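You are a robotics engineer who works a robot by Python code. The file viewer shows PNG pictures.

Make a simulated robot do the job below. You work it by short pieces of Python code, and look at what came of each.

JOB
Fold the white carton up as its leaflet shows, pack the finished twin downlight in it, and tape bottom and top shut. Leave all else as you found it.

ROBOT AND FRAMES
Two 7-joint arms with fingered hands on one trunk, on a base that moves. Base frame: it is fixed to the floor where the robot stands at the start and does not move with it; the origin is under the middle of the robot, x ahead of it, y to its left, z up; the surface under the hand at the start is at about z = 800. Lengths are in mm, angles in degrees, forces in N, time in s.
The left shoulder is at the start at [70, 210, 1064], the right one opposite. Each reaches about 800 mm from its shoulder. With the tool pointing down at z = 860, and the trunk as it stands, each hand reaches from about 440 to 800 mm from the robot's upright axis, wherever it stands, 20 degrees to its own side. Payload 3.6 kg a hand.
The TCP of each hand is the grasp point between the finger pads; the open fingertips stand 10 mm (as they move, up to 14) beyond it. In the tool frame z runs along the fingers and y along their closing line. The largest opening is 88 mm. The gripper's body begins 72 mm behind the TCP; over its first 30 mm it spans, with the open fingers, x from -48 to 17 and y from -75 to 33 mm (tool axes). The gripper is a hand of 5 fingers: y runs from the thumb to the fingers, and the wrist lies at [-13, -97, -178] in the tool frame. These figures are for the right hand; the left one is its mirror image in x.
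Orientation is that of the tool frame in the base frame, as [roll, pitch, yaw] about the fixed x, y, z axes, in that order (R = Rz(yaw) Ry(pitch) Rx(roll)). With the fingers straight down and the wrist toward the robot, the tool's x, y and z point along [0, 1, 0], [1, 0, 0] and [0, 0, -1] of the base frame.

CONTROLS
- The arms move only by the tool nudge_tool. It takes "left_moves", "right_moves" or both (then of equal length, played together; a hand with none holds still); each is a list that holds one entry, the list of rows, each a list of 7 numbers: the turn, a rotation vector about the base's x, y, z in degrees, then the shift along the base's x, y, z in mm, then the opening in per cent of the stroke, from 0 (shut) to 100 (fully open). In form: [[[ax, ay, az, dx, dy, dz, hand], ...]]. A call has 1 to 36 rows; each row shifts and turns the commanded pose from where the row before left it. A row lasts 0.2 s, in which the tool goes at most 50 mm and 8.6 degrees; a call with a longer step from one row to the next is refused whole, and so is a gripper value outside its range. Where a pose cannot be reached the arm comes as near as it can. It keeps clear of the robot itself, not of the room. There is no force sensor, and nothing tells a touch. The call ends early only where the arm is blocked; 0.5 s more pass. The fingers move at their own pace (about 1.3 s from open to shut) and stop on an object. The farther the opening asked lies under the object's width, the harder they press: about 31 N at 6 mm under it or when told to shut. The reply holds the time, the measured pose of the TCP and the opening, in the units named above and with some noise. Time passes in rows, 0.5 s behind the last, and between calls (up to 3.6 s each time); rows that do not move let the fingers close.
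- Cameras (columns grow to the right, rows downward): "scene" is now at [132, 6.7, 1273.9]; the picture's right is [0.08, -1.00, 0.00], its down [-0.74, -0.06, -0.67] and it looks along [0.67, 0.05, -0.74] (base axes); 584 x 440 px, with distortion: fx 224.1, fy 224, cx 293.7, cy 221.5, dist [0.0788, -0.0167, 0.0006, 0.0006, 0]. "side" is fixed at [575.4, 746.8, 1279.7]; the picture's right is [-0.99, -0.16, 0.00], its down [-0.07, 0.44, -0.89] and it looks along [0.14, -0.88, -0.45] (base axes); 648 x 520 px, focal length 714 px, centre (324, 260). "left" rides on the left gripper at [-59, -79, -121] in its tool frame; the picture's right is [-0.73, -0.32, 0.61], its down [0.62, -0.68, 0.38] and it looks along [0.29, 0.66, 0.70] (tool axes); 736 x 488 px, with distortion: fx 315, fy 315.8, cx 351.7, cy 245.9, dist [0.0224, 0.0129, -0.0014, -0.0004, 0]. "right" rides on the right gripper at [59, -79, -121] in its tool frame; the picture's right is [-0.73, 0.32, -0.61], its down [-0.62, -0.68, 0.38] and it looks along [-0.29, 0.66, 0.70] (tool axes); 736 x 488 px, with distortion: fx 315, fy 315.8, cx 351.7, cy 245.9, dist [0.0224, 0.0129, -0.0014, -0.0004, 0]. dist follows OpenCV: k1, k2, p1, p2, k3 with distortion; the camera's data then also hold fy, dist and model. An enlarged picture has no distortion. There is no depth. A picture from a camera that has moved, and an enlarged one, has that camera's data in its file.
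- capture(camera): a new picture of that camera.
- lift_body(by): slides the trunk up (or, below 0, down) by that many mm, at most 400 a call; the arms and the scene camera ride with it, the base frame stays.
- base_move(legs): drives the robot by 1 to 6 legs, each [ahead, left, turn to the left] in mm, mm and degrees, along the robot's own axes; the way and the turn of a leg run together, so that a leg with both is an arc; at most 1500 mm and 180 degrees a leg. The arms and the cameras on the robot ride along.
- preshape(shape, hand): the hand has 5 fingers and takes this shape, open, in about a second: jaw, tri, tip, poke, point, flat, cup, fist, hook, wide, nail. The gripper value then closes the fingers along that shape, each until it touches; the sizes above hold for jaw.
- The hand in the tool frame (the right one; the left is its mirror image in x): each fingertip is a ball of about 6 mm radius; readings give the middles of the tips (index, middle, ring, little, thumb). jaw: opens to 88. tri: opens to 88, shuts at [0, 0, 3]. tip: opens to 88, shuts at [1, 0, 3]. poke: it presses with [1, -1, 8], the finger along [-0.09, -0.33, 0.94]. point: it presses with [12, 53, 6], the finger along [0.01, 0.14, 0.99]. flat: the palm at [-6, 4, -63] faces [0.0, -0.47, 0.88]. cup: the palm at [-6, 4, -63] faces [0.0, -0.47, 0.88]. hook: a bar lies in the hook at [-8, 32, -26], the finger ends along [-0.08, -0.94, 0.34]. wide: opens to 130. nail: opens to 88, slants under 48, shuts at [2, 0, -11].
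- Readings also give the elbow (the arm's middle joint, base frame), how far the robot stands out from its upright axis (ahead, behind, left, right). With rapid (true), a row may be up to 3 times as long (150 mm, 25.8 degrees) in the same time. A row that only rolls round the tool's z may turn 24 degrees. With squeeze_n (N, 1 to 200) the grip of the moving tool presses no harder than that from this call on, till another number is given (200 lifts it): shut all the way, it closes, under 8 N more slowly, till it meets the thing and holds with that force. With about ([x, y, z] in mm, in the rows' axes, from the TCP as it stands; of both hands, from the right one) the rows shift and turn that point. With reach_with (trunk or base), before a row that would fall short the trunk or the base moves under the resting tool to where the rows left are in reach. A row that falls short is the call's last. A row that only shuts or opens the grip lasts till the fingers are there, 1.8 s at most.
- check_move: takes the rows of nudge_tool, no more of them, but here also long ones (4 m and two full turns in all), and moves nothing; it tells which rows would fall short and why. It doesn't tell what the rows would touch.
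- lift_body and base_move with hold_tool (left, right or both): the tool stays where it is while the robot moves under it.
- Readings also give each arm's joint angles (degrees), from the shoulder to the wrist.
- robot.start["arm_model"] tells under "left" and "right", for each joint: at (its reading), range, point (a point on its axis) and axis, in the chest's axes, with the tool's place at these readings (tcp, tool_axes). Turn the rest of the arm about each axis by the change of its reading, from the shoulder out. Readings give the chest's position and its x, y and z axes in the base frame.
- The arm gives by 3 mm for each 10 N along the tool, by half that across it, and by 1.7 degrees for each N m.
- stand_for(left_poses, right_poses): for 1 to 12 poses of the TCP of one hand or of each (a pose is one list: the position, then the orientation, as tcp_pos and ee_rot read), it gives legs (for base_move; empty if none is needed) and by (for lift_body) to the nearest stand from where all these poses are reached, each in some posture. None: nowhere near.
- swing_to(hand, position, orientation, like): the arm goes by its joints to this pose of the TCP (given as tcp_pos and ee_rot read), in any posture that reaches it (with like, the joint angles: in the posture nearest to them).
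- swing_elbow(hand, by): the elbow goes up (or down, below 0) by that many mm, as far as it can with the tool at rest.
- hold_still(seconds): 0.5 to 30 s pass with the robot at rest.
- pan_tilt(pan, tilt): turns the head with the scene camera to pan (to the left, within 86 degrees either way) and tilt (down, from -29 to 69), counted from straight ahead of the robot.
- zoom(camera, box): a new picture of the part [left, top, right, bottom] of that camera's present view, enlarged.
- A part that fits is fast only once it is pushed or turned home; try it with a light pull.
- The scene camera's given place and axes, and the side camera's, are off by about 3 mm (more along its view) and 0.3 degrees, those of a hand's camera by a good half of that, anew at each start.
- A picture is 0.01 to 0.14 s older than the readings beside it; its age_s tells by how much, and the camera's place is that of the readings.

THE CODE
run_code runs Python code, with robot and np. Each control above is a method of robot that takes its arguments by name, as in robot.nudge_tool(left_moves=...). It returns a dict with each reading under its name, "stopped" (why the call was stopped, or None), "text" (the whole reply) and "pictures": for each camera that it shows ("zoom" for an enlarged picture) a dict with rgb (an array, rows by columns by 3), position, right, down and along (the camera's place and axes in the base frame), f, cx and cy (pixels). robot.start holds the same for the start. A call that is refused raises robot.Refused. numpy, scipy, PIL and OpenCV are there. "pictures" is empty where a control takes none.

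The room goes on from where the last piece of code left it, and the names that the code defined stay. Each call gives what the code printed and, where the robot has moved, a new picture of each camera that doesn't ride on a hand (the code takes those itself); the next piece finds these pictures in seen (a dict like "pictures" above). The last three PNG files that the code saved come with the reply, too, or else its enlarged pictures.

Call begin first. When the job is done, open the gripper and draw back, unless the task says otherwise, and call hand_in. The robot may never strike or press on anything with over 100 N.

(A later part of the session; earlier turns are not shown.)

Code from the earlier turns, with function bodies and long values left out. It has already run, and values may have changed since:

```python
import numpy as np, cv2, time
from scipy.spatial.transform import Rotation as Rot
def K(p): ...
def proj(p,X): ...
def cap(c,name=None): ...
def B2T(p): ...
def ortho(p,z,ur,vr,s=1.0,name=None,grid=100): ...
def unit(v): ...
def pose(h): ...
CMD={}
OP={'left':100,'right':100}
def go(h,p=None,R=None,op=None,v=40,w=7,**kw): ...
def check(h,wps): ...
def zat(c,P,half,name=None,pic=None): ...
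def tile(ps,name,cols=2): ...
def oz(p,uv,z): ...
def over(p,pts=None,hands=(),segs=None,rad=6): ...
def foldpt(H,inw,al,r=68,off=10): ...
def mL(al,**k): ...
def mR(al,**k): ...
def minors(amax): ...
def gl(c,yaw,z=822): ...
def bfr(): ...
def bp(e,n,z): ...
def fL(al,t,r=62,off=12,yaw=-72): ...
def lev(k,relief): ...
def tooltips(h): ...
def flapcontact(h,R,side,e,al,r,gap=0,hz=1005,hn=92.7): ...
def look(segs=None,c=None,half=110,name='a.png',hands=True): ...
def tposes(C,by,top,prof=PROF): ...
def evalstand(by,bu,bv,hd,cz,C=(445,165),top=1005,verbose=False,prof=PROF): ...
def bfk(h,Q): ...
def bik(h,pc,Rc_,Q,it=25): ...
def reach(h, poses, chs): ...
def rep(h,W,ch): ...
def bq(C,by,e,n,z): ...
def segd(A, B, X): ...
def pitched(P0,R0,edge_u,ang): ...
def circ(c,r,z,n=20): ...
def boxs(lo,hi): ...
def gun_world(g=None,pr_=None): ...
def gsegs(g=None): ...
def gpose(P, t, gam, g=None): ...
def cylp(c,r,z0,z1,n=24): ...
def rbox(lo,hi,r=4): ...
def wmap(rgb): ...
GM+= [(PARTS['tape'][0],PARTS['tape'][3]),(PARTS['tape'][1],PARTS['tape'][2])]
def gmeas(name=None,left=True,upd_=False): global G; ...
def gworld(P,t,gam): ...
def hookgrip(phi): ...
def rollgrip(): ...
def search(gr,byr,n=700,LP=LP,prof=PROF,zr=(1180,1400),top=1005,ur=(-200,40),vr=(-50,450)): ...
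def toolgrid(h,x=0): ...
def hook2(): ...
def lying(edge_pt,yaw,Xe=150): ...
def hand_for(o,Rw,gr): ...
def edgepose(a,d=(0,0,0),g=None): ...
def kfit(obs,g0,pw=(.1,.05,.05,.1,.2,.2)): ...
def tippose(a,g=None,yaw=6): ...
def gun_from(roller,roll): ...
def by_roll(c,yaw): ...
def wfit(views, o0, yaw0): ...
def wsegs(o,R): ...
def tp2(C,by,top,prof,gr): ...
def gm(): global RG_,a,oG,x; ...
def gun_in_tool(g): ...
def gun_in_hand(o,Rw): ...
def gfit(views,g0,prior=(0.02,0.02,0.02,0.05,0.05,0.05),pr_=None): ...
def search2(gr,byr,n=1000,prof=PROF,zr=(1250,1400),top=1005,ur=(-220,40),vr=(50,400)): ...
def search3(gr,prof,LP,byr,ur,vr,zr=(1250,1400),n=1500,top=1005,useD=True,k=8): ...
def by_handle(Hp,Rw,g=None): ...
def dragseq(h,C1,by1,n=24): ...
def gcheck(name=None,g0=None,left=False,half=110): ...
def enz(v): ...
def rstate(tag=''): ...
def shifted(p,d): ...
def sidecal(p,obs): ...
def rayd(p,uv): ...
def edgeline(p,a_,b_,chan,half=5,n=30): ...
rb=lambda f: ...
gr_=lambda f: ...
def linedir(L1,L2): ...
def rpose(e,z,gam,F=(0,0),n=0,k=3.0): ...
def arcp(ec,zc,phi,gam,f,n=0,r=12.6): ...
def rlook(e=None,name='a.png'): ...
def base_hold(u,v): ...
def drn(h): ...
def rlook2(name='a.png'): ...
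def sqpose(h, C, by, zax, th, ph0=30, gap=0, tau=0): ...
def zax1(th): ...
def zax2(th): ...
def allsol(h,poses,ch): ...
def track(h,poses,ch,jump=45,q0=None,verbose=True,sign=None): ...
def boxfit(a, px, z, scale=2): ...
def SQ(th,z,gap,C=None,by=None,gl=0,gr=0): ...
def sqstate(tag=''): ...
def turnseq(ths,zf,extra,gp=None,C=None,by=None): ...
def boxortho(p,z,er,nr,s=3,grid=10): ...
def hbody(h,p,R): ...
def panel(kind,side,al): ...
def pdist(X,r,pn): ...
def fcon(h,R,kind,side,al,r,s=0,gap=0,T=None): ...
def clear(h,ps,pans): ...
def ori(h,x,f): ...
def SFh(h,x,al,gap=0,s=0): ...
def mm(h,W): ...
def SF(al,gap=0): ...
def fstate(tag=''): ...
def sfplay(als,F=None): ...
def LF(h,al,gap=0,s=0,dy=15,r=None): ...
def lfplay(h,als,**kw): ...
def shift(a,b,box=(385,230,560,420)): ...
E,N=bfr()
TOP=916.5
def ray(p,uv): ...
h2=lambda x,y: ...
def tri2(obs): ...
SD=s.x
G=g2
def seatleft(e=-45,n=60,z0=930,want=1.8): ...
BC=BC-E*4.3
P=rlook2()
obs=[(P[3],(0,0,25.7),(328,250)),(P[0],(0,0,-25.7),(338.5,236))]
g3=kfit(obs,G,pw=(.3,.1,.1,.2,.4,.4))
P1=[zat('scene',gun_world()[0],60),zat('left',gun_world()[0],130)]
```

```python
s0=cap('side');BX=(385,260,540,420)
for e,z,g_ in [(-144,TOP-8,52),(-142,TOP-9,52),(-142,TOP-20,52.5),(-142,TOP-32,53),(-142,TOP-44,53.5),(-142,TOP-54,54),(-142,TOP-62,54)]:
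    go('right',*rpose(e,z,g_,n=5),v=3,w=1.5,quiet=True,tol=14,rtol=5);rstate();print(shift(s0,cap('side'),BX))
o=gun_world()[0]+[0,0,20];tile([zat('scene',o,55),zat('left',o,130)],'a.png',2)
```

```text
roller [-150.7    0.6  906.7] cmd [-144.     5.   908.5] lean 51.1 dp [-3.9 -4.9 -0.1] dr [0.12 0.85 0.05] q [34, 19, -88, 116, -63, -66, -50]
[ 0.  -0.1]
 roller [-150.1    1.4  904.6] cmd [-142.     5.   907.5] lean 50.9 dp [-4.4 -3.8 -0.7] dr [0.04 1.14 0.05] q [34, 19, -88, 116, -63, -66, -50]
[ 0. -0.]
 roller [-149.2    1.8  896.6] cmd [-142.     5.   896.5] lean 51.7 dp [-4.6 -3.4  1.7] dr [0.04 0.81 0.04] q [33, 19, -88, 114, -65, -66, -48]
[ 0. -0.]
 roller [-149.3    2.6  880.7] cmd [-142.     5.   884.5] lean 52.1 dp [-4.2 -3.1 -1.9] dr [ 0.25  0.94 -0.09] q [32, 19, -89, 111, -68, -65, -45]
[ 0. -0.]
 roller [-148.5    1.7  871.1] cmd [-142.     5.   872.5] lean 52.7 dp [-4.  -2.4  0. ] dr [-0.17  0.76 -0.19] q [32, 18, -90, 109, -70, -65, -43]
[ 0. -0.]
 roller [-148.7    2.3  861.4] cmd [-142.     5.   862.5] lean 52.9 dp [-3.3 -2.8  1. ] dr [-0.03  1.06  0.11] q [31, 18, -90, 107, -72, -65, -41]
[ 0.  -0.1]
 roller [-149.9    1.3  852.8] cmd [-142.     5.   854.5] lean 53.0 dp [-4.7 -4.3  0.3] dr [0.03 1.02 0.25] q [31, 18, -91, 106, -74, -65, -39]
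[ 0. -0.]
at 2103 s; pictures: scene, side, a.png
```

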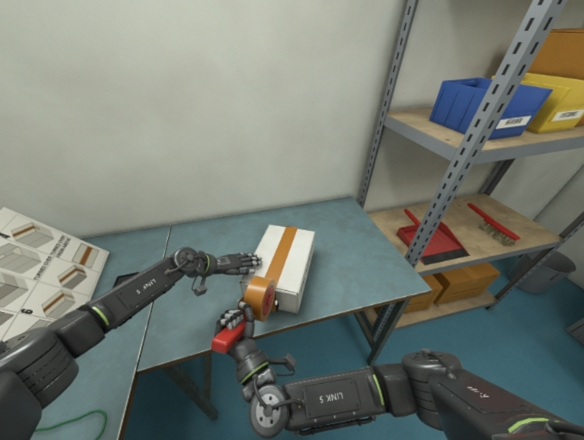

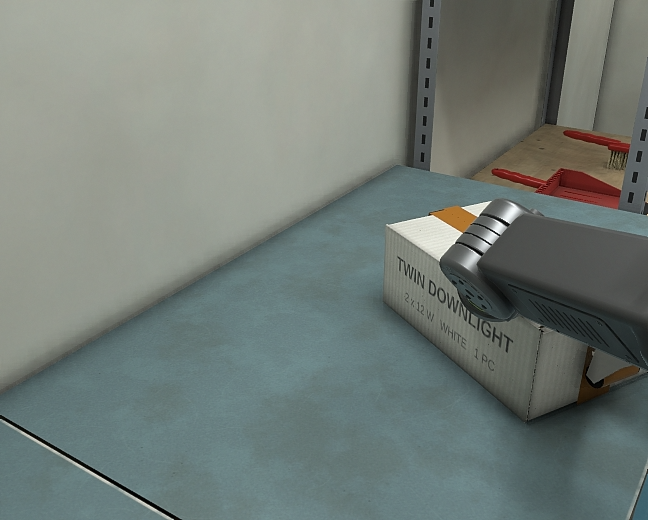

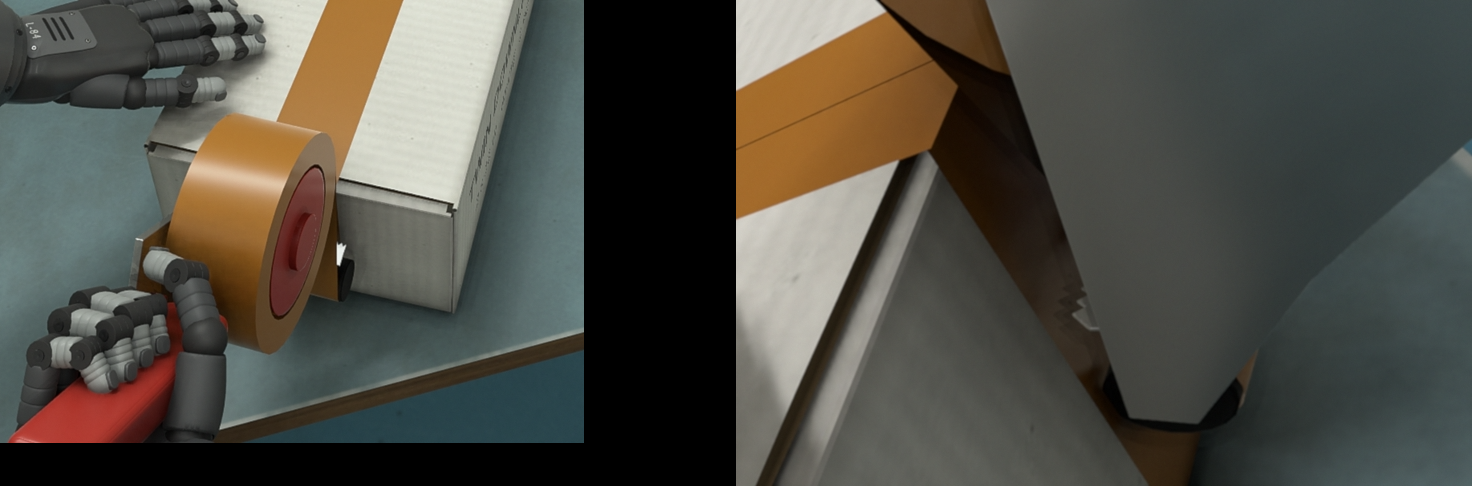

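```python
import inspect
print(CMD['right'][0], CMD['left'][0], OP)
rstate()
```

```text
[ 224.32  328.46 1036.96] [393.49 339.31 874.92] {'left': 50, 'right': 0}
 roller [-149.9    1.3  852.8] cmd [-142.     5.   854.5] lean 53.0 dp [-4.7 -4.3  0.3] dr [0.03 1.02 0.25] q [31, 18, -91, 106, -74, -65, -39]
at 2103 s; pictures: none, as the robot has not moved
```

```python
for e,g in ((-144,49),(-145,44)):
    go('right',*rpose(e,TOP-62,g,n=5),v=10,w=2,tol=14,rtol=5,quiet=True);rstate(str(g))
```

```text
49 roller [-149.2    2.1  851.2] cmd [-144.     5.   854.5] lean 48.6 dp [-4.  -3.1 -2.7] dr [-0.06  0.36  0.19] q [31, 19, -88, 108, -67, -63, -41]
44 roller [-148.8    1.9  854.9] cmd [-145.     5.   854.5] lean 44.1 dp [-4.3 -3.7  0.2] dr [ 0.16 -0.15  0.02] q [33, 20, -86, 111, -60, -63, -42]
at 2106 s; pictures: scene, side
```

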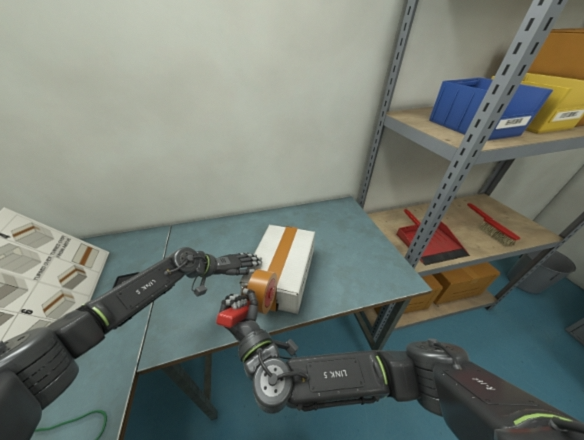

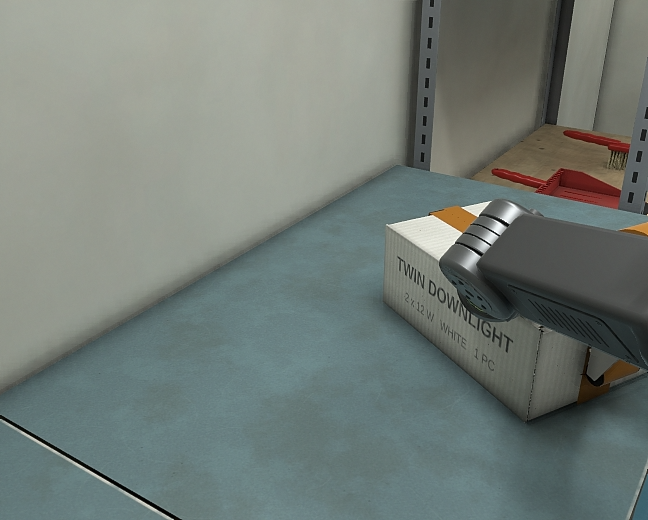

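```python
for e,g in ((-145,40),(-146,36)):
    go('right',*rpose(e,TOP-62,g,n=5),v=10,w=2,tol=14,rtol=5,quiet=True);rstate(str(g))
P=rlook2()
```

```text
40 roller [-153.     1.8  853.7] cmd [-145.     5.   854.5] lean 39.5 dp [-6.1 -3.5 -0.1] dr [0.02 0.55 0.12] q [34, 21, -84, 114, -53, -62, -43]
36 roller [-156.4    0.3  855.7] cmd [-146.     5.   854.5] lean 35.0 dp [-7.  -4.7  2.1] dr [-0.08  0.95  0.33] q [36, 22, -81, 115, -46, -62, -44]
at 2107 s; pictures: scene, side, a.png
```

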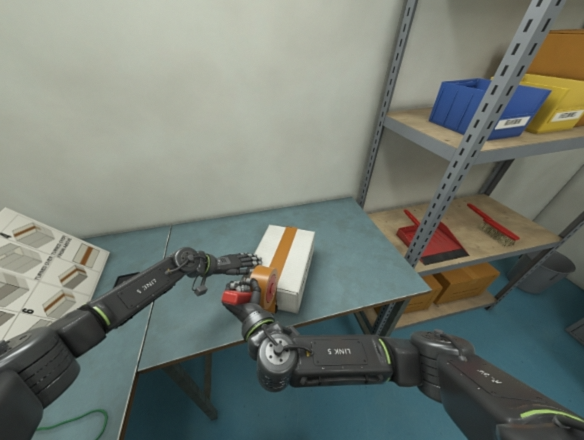

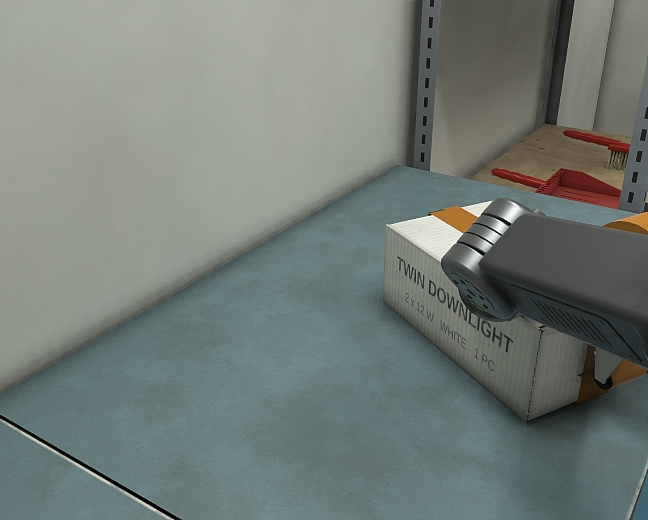

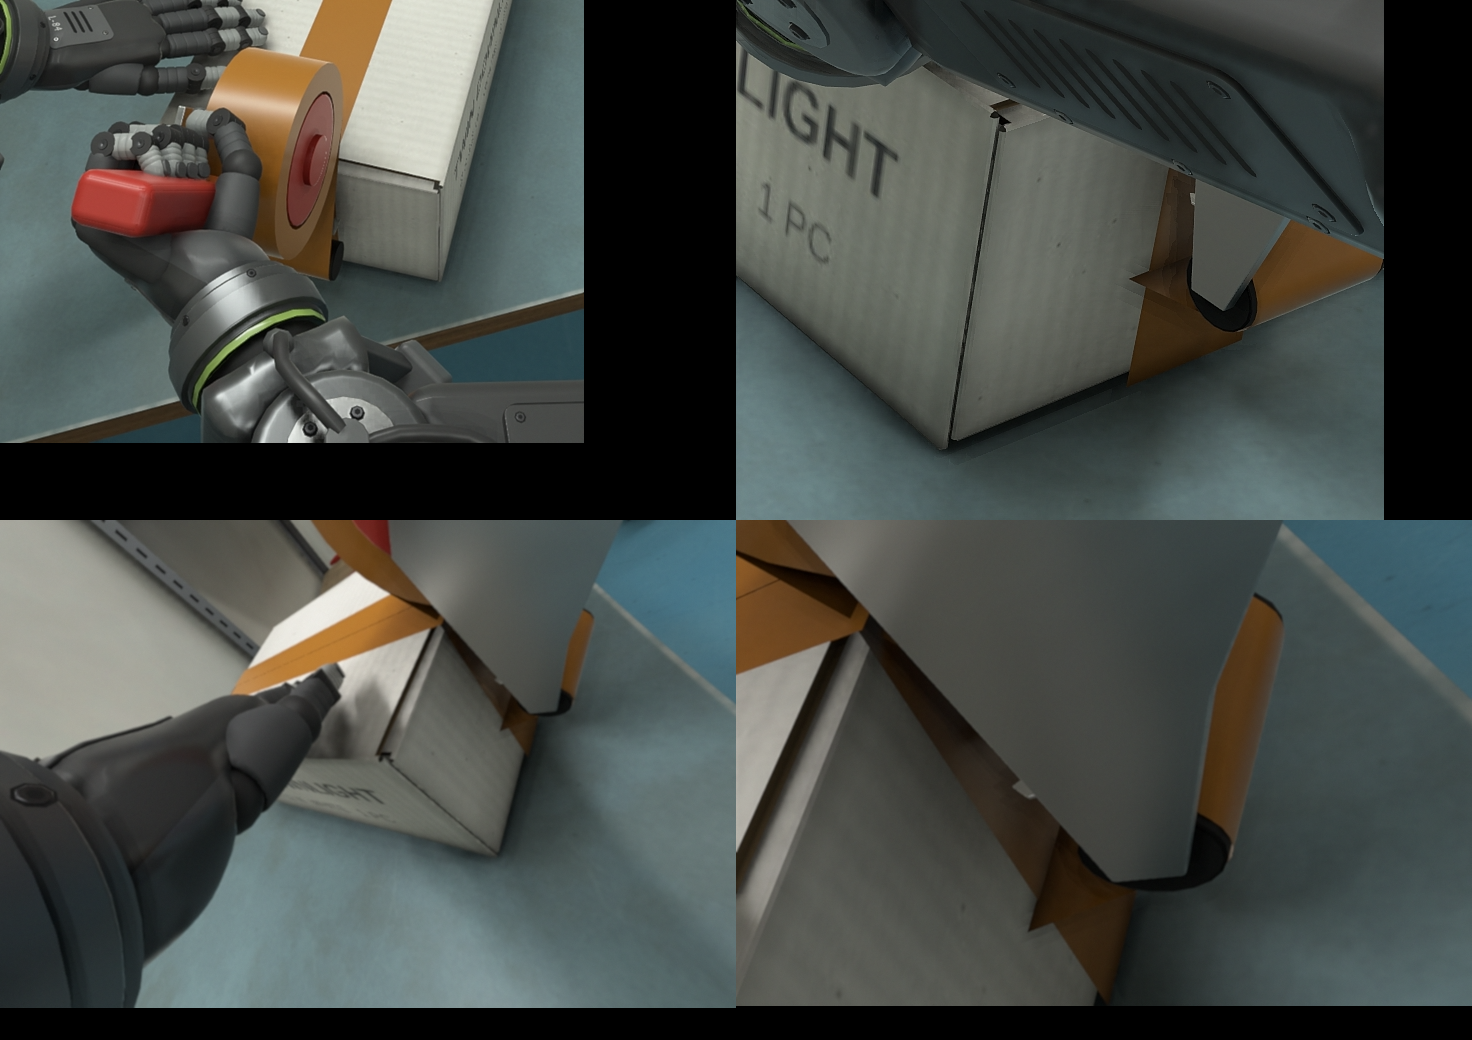

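```python
for e,g in ((-157,39),(-165,43)):
    go('right',*rpose(e,TOP-62,g,n=5),v=10,w=2,tol=14,rtol=5,quiet=True);rstate(str(g))
P=rlook2()
```

```text
39 roller [-157.3    1.8  856.7] cmd [-157.     5.   854.5] lean 39.5 dp [-2.1 -3.4  1.7] dr [ 0.07 -0.49 -0.06] q [34, 21, -84, 114, -54, -63, -44]
43 roller [-165.5    1.8  855.3] cmd [-165.     5.   854.5] lean 43.2 dp [-1.2 -4.   0.6] dr [ 0.22 -0.19  0.02] q [32, 19, -86, 113, -60, -64, -44]
at 2110 s; pictures: scene, side, a.png
```

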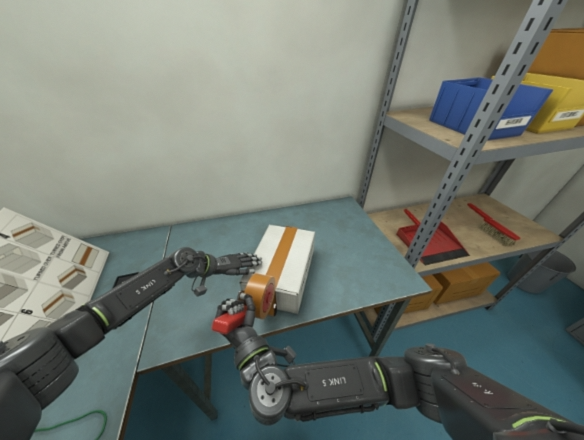

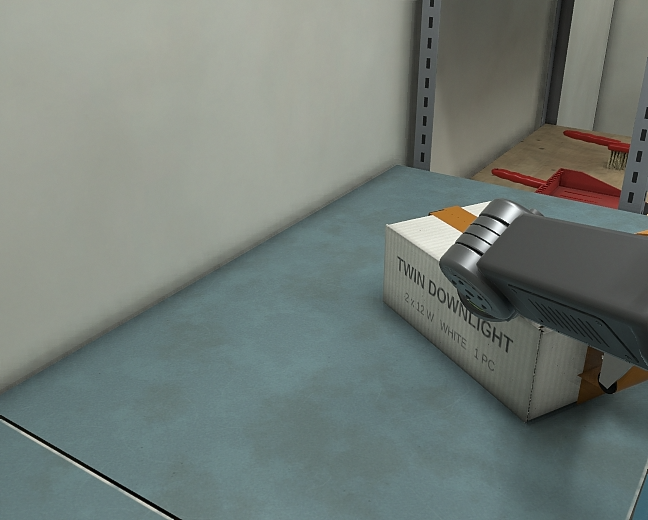

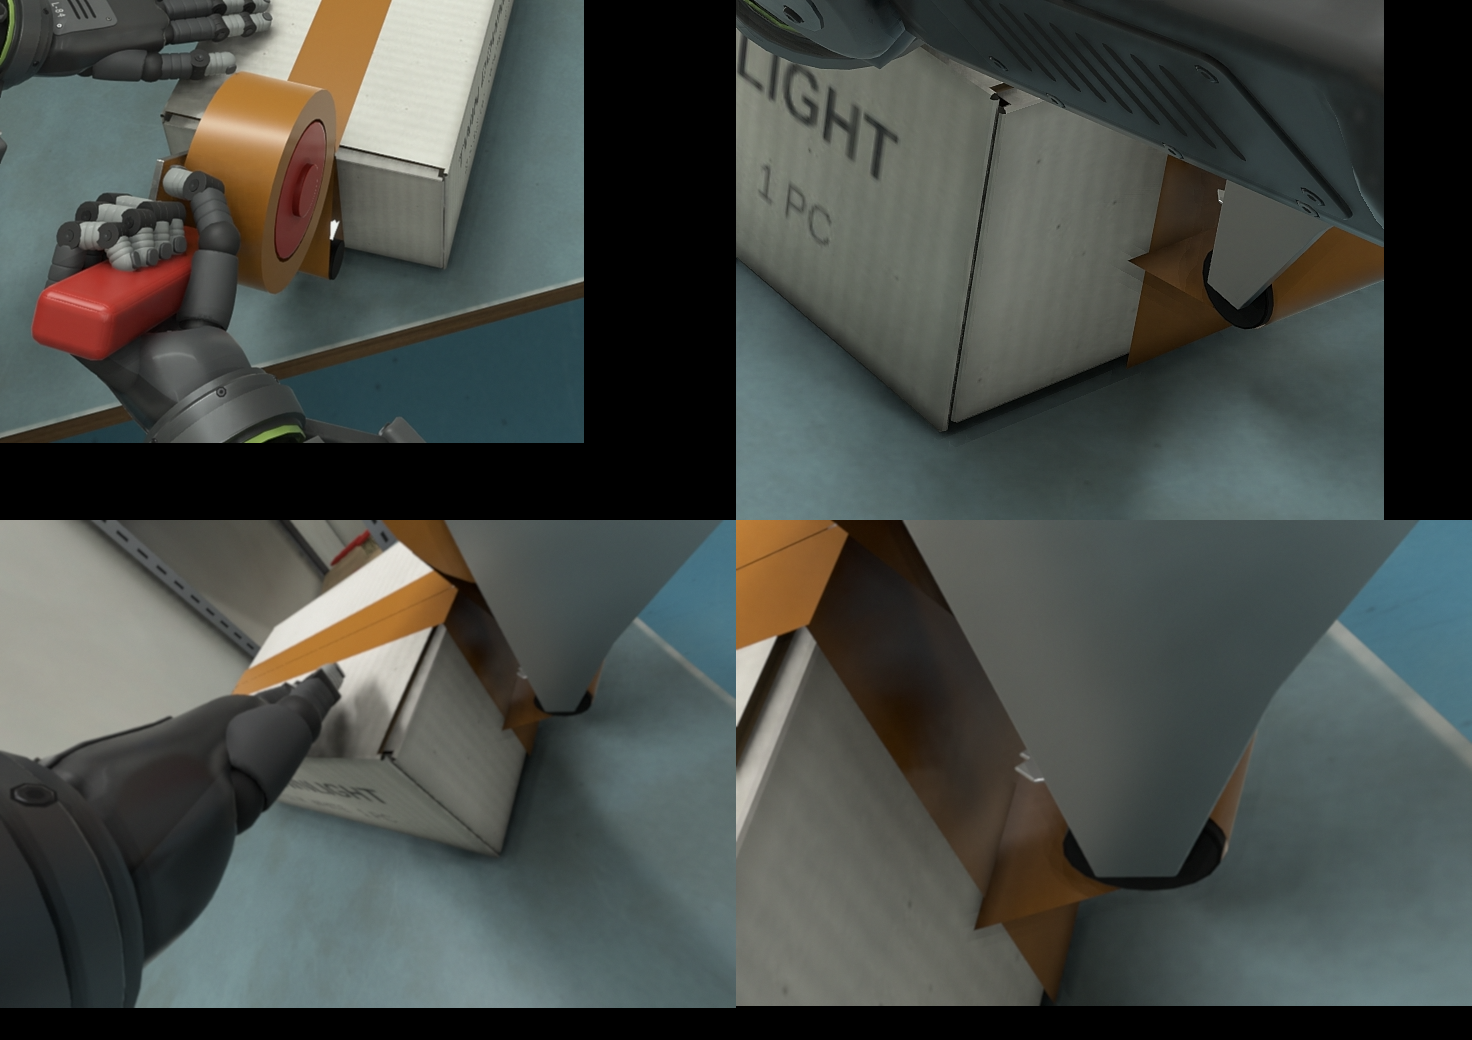

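```python
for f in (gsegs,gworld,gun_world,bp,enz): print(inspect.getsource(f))
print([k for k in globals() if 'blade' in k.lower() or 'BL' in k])
o,Rw=gun_world();print(enz(o-BC),[enz(Rw[:,i]).round(3) for i in range(3)])
P=[zat('side',o+[0,0,12],55),zat('left',o+[0,0,12],65),zat('scene',o+[0,0,12],49),cap('right')];tile(P,'a.png',2)
```

```text
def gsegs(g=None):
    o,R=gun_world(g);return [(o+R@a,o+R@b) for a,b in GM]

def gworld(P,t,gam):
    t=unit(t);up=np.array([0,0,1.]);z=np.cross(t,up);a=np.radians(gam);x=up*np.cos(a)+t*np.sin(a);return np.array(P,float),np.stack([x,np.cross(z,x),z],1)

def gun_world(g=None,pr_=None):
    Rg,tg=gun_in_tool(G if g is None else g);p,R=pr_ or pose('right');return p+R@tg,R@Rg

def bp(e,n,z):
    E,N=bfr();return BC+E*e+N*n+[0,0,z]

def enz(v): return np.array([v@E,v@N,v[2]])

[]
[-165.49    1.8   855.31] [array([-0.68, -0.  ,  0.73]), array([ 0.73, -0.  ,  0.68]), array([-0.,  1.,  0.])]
at 2110 s; pictures: a.png
```

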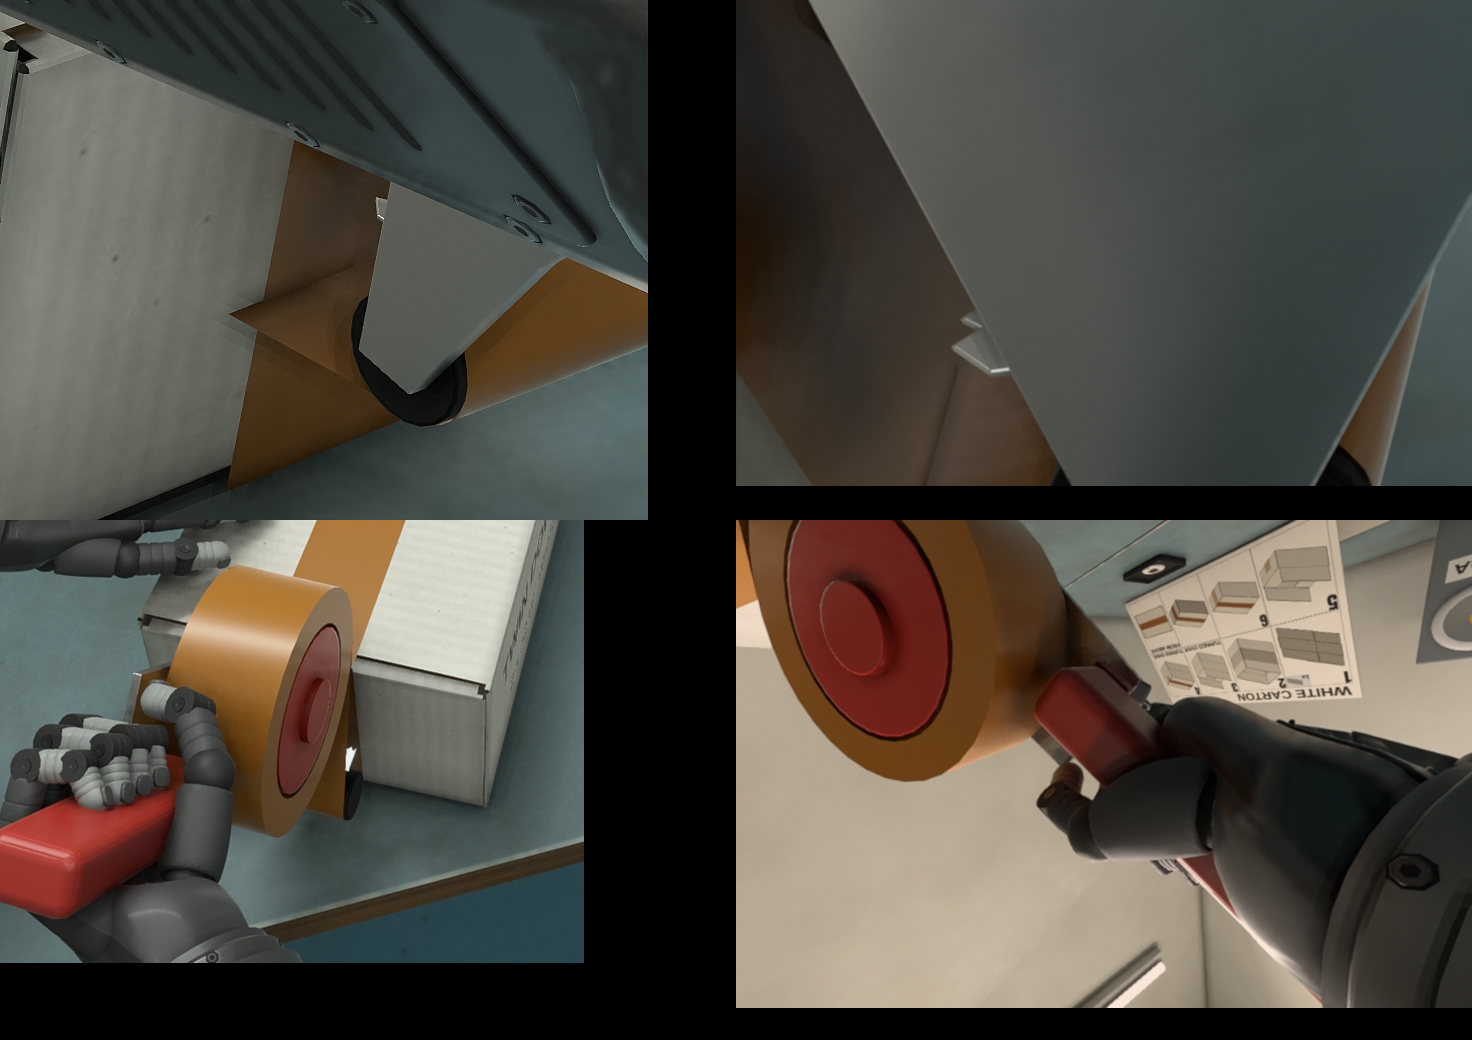

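```python
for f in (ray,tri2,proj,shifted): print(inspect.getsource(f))
print(GM, SD)
```

```text
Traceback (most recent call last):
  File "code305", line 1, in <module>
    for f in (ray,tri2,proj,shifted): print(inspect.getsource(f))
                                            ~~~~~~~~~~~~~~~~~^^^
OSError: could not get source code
at 2110 s; pictures: none, as the robot has not moved
```

```python
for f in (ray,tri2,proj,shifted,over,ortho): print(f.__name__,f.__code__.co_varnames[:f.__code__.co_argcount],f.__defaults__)
print(GM, SD)
def bray(p,x,y):
    d=np.array(p['along'])+np.array(p['right'])*(x-p['cx'])/p['f']+np.array(p['down'])*(y-p['cy'])/p['f']
    return B2T(np.array(p['position'],float)),unit(B2T(d))
def tri_(a,b):
    (o1,d1),(o2,d2)=a,b
    t=np.linalg.lstsq(np.stack([d1,-d2],1),o2-o1,rcond=None)[0];x1=o1+t[0]*d1;x2=o2+t[1]*d2
    return (x1+x2)/2,np.linalg.norm(x1-x2)
def onpl(r,p0,n):
    o,d=r;return o+d*((p0-o)@n)/(d@n)
o,Rw=gun_world()
S=shifted(P[0],SD);L=P[1]
for nm,a,b in (('blade',(378,218),(953-736,348)),):
    x,err=tri_(bray(S,*a),bray(L,*b));print(nm,enz(x-BC).round(1),(Rw.T@(x-o)).round(1),err)
for zz in (22,26,30):
  print('plane',zz)
  for nm,pc,a in (('blade side',S,(378,218)),('blade side top',S,(376,199)),('anchor',S,(229,315)),('roller bot',S,(425,425)),('roller left',S,(352,330)),('roller right',S,(466,380)),('plate c1',S,(360,347)),('plate c2',S,(410,393)),('blade L',L,(953-736,348)),('blade L2',L,(993-736,373))):
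    x=onpl(bray(pc,*a),o+Rw[:,2]*zz,Rw[:,2]);print('  ',nm,enz(x-BC).round(1),(Rw.T@(x-o)).round(1))
```

```text
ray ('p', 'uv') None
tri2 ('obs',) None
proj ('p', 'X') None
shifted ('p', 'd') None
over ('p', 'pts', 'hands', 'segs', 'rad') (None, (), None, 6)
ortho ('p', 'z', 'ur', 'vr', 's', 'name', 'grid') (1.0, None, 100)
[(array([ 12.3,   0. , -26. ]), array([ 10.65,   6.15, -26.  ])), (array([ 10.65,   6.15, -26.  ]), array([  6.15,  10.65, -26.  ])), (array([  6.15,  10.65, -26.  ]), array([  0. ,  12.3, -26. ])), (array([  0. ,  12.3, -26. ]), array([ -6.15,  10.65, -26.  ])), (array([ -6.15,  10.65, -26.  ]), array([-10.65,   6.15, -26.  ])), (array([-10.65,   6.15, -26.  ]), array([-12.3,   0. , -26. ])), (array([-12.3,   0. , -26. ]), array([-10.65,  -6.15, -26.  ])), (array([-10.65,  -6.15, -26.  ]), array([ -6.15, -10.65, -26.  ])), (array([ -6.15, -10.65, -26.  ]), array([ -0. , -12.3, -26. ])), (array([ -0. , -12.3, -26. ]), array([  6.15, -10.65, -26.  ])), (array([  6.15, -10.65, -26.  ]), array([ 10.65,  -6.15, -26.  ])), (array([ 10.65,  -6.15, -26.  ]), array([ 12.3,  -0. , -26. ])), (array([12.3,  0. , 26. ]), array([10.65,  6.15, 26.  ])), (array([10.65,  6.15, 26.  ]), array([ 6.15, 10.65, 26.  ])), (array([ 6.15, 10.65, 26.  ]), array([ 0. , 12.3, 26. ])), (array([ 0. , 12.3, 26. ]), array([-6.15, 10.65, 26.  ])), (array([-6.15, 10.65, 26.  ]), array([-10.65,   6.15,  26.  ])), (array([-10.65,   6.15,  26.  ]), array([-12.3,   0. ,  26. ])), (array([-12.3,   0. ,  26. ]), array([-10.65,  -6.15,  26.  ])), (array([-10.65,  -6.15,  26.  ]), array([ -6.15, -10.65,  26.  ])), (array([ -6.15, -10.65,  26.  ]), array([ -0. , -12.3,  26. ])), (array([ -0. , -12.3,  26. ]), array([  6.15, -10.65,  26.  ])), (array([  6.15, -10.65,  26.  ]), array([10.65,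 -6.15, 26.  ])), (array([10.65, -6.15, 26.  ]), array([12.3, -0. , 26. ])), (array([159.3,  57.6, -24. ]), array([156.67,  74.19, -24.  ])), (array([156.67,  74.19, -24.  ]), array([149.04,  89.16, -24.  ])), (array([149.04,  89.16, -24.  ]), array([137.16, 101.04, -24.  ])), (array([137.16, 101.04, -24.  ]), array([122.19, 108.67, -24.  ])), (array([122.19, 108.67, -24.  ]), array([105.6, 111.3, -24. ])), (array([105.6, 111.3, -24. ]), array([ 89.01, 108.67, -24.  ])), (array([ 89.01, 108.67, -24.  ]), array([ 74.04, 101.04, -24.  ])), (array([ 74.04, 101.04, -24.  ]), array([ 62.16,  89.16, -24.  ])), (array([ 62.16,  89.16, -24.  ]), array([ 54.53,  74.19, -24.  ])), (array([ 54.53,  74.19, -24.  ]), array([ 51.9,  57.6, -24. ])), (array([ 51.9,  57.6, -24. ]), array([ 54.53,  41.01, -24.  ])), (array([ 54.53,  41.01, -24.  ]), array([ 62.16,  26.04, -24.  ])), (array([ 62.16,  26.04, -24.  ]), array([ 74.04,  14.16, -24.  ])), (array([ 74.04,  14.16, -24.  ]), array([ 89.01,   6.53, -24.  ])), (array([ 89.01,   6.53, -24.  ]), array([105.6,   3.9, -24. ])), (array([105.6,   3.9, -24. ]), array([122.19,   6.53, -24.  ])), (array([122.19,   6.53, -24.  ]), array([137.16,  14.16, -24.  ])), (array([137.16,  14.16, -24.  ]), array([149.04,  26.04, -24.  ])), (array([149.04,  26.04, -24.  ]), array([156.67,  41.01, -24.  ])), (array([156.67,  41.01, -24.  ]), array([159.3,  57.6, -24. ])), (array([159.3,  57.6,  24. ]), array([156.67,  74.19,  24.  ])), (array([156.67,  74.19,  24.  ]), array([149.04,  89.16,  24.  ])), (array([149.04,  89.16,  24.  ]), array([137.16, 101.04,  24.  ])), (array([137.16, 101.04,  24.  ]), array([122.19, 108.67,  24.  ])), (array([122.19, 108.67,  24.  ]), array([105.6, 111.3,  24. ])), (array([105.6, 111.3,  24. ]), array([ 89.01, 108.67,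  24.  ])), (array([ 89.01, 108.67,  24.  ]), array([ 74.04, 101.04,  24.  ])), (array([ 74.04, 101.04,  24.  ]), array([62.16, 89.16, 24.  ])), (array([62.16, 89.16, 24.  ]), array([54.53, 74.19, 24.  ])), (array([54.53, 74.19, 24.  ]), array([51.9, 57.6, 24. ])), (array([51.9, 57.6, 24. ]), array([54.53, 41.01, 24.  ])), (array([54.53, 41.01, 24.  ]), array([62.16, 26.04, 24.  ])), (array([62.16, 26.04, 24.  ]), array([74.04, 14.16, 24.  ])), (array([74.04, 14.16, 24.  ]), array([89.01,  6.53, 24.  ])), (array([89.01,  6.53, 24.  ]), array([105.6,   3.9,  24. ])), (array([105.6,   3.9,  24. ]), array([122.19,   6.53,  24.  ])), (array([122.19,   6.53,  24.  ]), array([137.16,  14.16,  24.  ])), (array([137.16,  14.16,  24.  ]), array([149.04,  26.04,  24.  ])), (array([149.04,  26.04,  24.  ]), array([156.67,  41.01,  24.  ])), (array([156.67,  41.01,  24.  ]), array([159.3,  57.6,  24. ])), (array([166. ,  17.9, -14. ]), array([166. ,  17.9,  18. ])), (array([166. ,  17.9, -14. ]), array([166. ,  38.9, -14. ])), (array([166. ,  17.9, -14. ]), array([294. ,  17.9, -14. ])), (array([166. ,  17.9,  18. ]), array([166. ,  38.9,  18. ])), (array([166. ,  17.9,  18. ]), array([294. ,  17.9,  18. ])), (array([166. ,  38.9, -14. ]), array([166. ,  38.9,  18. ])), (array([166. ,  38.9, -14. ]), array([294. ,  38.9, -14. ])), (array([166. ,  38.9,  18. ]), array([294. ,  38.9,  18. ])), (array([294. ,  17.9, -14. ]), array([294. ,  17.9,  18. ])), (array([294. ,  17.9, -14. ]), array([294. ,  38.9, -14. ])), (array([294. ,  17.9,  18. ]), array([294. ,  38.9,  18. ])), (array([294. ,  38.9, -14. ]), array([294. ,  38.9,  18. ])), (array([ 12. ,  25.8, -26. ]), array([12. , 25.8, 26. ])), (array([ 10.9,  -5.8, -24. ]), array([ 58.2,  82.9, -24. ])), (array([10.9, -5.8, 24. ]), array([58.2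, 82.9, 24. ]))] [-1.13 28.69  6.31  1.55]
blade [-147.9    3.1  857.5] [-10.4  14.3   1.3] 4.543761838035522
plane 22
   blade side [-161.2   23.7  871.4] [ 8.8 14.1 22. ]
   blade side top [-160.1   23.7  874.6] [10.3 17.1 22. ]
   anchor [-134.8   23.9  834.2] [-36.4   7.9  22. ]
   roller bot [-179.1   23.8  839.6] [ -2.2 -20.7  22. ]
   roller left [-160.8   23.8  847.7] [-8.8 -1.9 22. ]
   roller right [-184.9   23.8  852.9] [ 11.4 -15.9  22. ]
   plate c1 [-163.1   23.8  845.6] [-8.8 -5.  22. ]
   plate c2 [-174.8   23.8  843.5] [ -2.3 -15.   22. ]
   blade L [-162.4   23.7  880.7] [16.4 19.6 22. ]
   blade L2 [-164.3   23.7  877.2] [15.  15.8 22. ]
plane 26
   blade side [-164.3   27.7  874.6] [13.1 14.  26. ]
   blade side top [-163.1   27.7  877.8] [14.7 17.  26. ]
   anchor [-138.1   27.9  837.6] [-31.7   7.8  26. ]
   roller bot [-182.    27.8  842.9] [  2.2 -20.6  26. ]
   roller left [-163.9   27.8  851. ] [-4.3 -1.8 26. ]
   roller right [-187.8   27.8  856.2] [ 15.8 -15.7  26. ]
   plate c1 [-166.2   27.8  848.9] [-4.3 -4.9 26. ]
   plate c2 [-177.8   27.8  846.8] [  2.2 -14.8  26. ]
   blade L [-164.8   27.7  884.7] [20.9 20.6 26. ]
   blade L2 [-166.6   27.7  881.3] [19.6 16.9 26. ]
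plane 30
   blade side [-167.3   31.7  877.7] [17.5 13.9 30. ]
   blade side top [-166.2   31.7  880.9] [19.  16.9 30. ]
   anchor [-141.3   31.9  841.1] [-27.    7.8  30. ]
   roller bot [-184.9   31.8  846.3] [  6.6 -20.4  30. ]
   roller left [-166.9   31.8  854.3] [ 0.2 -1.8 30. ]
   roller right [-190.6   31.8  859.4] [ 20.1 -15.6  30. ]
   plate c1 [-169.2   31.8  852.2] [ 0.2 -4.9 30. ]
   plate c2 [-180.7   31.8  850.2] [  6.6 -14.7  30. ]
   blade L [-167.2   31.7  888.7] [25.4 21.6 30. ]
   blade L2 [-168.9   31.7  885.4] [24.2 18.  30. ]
at 2110 s; pictures: none, as the robot has not moved
```

```python
def boxsegs():
    c=[bp(e,n,z) for z in (800.5,TOP) for e,n in ((-143.25,-94.25),(-143.25,94.25),(143.25,94.25),(143.25,-94.25))]
    return [(c[i],c[(i+1)%4]) for i in range(4)]+[(c[4+i],c[4+(i+1)%4]) for i in range(4)]+[(c[i],c[i+4]) for i in range(4)]
o,Rw=gun_world()
Q=[zat('left',o+[0,0,40],200),zat('scene',o+[0,0,70],60),shifted(zat('side',o,100),SD),cap('right')]
tile([over(q,segs=gsegs()+boxsegs()) for q in Q],'a.png',2)
```

```text
at 2110 s; pictures: a.png
```

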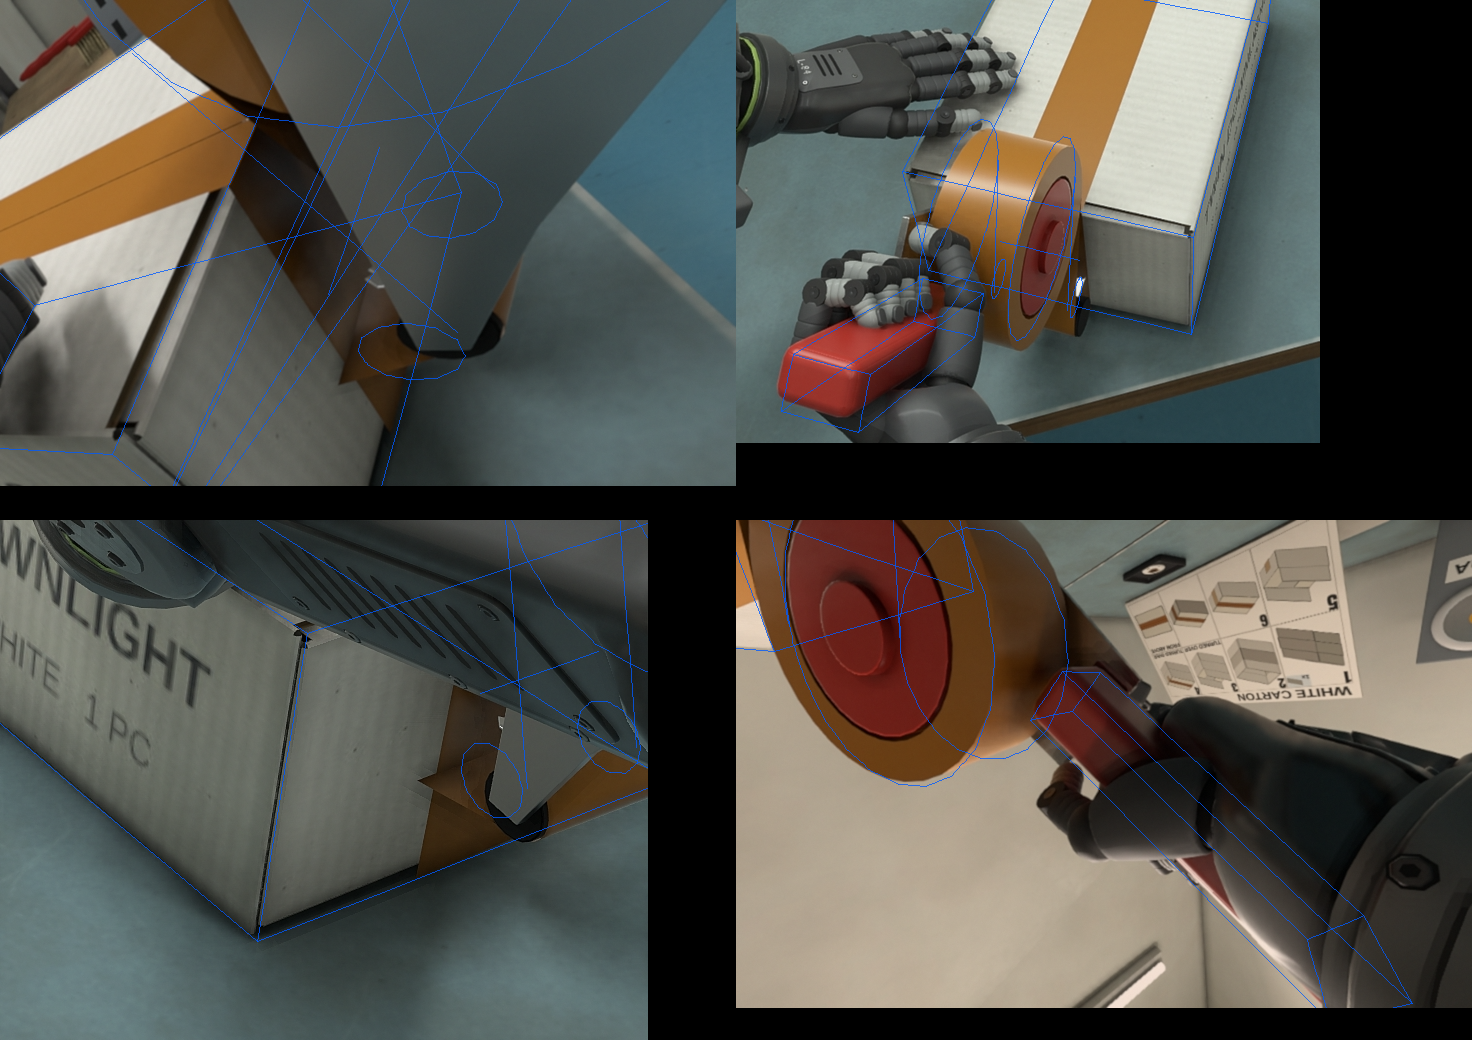

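```python
Gold=np.array(G)
g1=gcheck(None);g2=gcheck('a.png',g0=g1,left=True)
for g in (Gold,g1,g2):
    o,Rw=gun_world(g);print(enz(o-BC).round(1),'lean',round(np.degrees(np.arctan2(-Rw[:,0]@E,Rw[2,0])),1),'Z',enz(Rw[:,2]).round(3))
tile([over(q,segs=gsegs(g2)+boxsegs()) for q in Q],'b.png',2)
```

```text
g [  8.49  20.71  -4.16 -13.14  -3.04 -58.18] [[5.0, -5.0, -43.0], [-8.0, -8.0, -45.0], [-20.0, -12.0, -47.0], [-32.0, -14.0, -51.0], [21.0, 9.0, -14.0]]
g [  8.64  20.77  -4.92 -11.74  -2.   -57.68] [[5.0, -5.0, -43.0], [-8.0, -8.0, -45.0], [-20.0, -12.0, -47.0], [-32.0, -14.0, -51.0], [21.0, 9.0, -14.0]]
[-165.5    1.8  855.3] lean 43.2 Z [-0.  1.  0.]
[-170.7   -7.5  849.4] lean 41.4 Z [ 0.06  1.   -0.02]
[-167.2   -7.2  849.7] lean 42.1 Z [ 0.06  1.   -0.02]
at 2110 s; pictures: a.png, b.png
```

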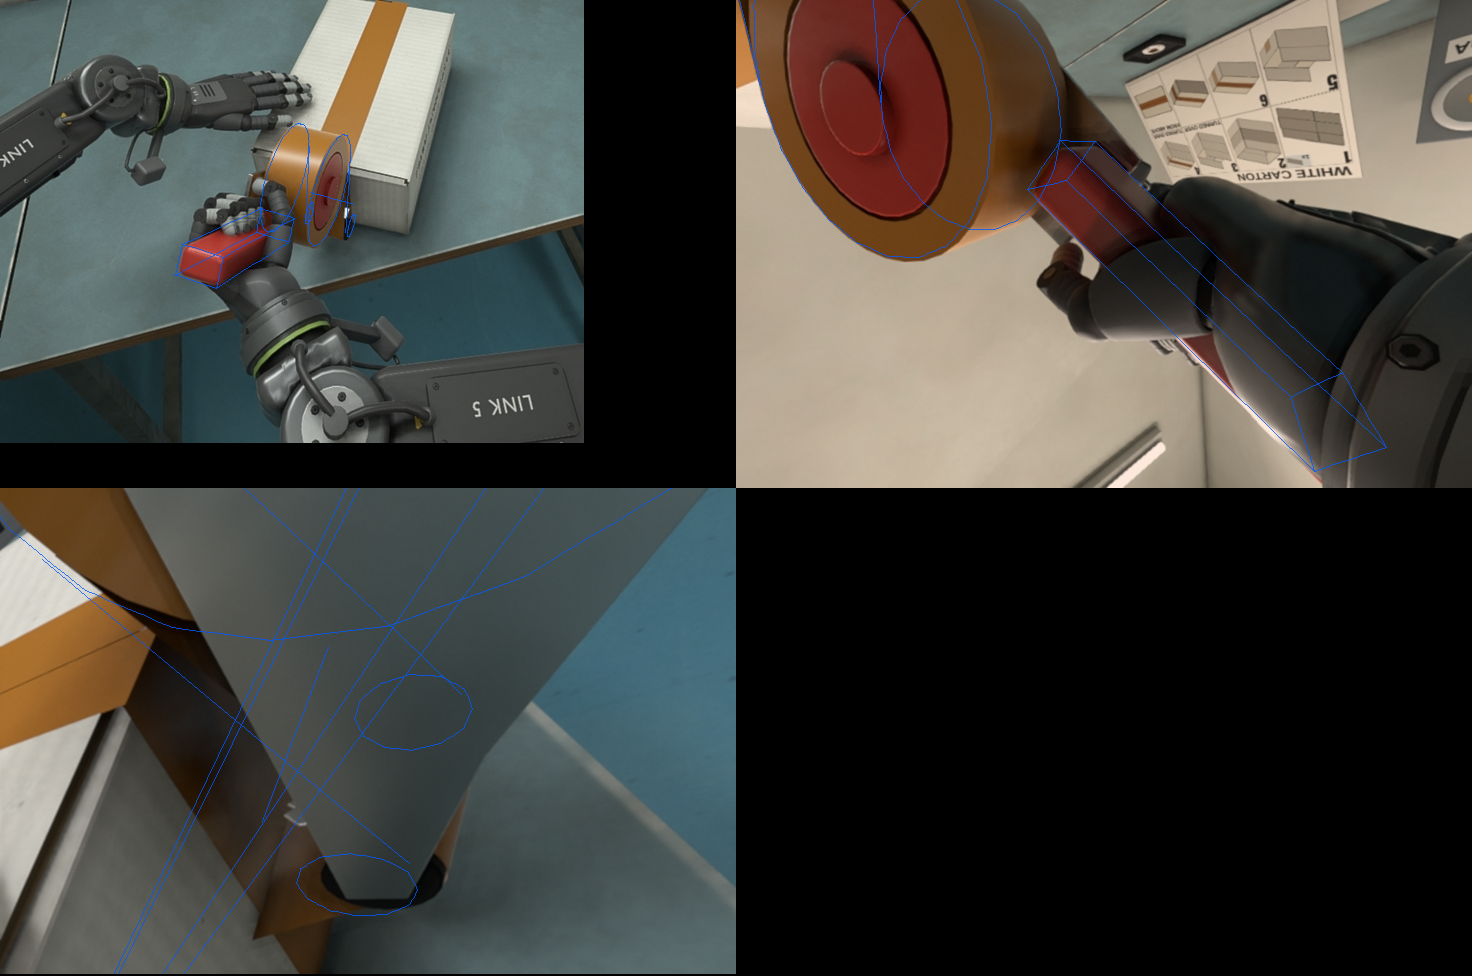

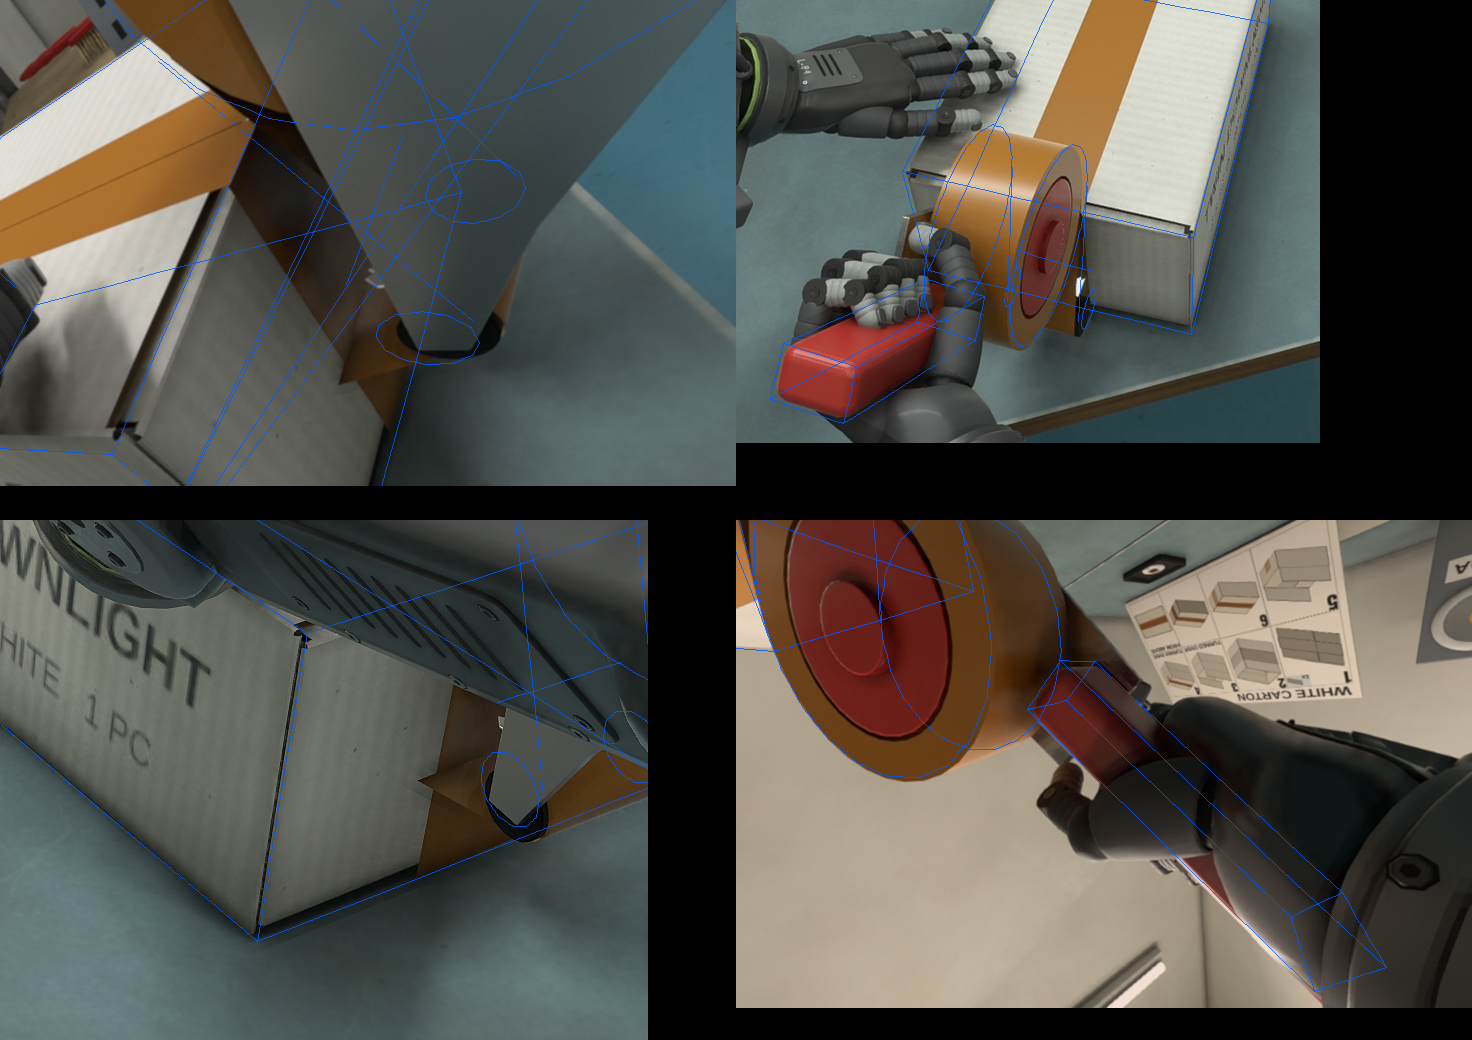

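```python
L,S=Q[0],Q[2]
pts={}
for nm,a,b in (('c1',(418,350),(492,282)),('c2',(476,350),(517,305)),('blade',(367,280),(499,206)),('anchor',(339,384),(418,261)),('roller end',(448,333),(517,289)),('boxcorner',(123,436),(302,114))):
    x,err=tri_(bray(L,*a),bray(S,*b));pts[nm]=x
    o,Rw=gun_world(g1);print(nm,enz(x-BC).round(1),'gun',(Rw.T@(x-o)).round(1),round(err,1))
zz=(Rw.T@(pts['c1']-o))[2]
for a in ((418,350),(385,288),(330,185),(280,90),(233,2)):
    x=onpl(bray(L,*a),o+Rw[:,2]*zz,Rw[:,2]);print('plate',enz(x-BC).round(1),(Rw.T@(x-o)).round(1))
for a in ((229,187),(256,120),(343,358),(384,430)):
    x=onpl(bray(L,*a),bp(-143.25,0,0),E);print('wall',enz(x-BC).round(1))
for a in ((453,166),(431,256),(417,353),(302,114),(258,412)):
    x=onpl(bray(S,*a),bp(-143.25,0,0),E);print('wall S',enz(x-BC).round(1))
```

```text
c1 [-159.6   15.6  839.4] gun [-13.6   1.   24. ] 2.7
c2 [-175.2   21.1  842.9] gun [-0.3 -8.5 28.4] 4.2
blade [-150.7    7.1  861.1] gun [-3.6 22.3 15.5] 4.5
anchor [-135.4   21.7  833.5] gun [-33.6  15.   31.6] 3.3
roller end [-166.6   11.7  840.1] gun [-8.6 -3.6 19.6] 3.5
boxcorner [-132.1   84.   906.6] gun [22.4 64.  92.4] 1.0
plate [-161.1   15.8  841.1] [-11.2   1.   24. ]
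plate [-161.5   16.4  869. ] [ 9.9 19.2 24. ]
plate [-161.9   17.2  905.2] [37.4 42.8 24. ]
plate [-162.3   17.7  930.8] [56.9 59.4 24. ]
plate [-162.6   18.2  950. ] [71.4 71.9 24. ]
wall [-143.3   21.1  916.3]
wall [-143.3   -0.9  916.9]
wall [-143.2   20.8  847. ]
wall [-143.3   23.6  809.7]
wall S [-143.2   26.4  877.2]
wall S [-143.2   28.4  843.1]
wall S [-143.2   25.9  803.2]
wall S [-143.3   96.4  917.1]
wall S [-143.2   94.7  804.6]
at 2110 s; pictures: none, as the robot has not moved
```

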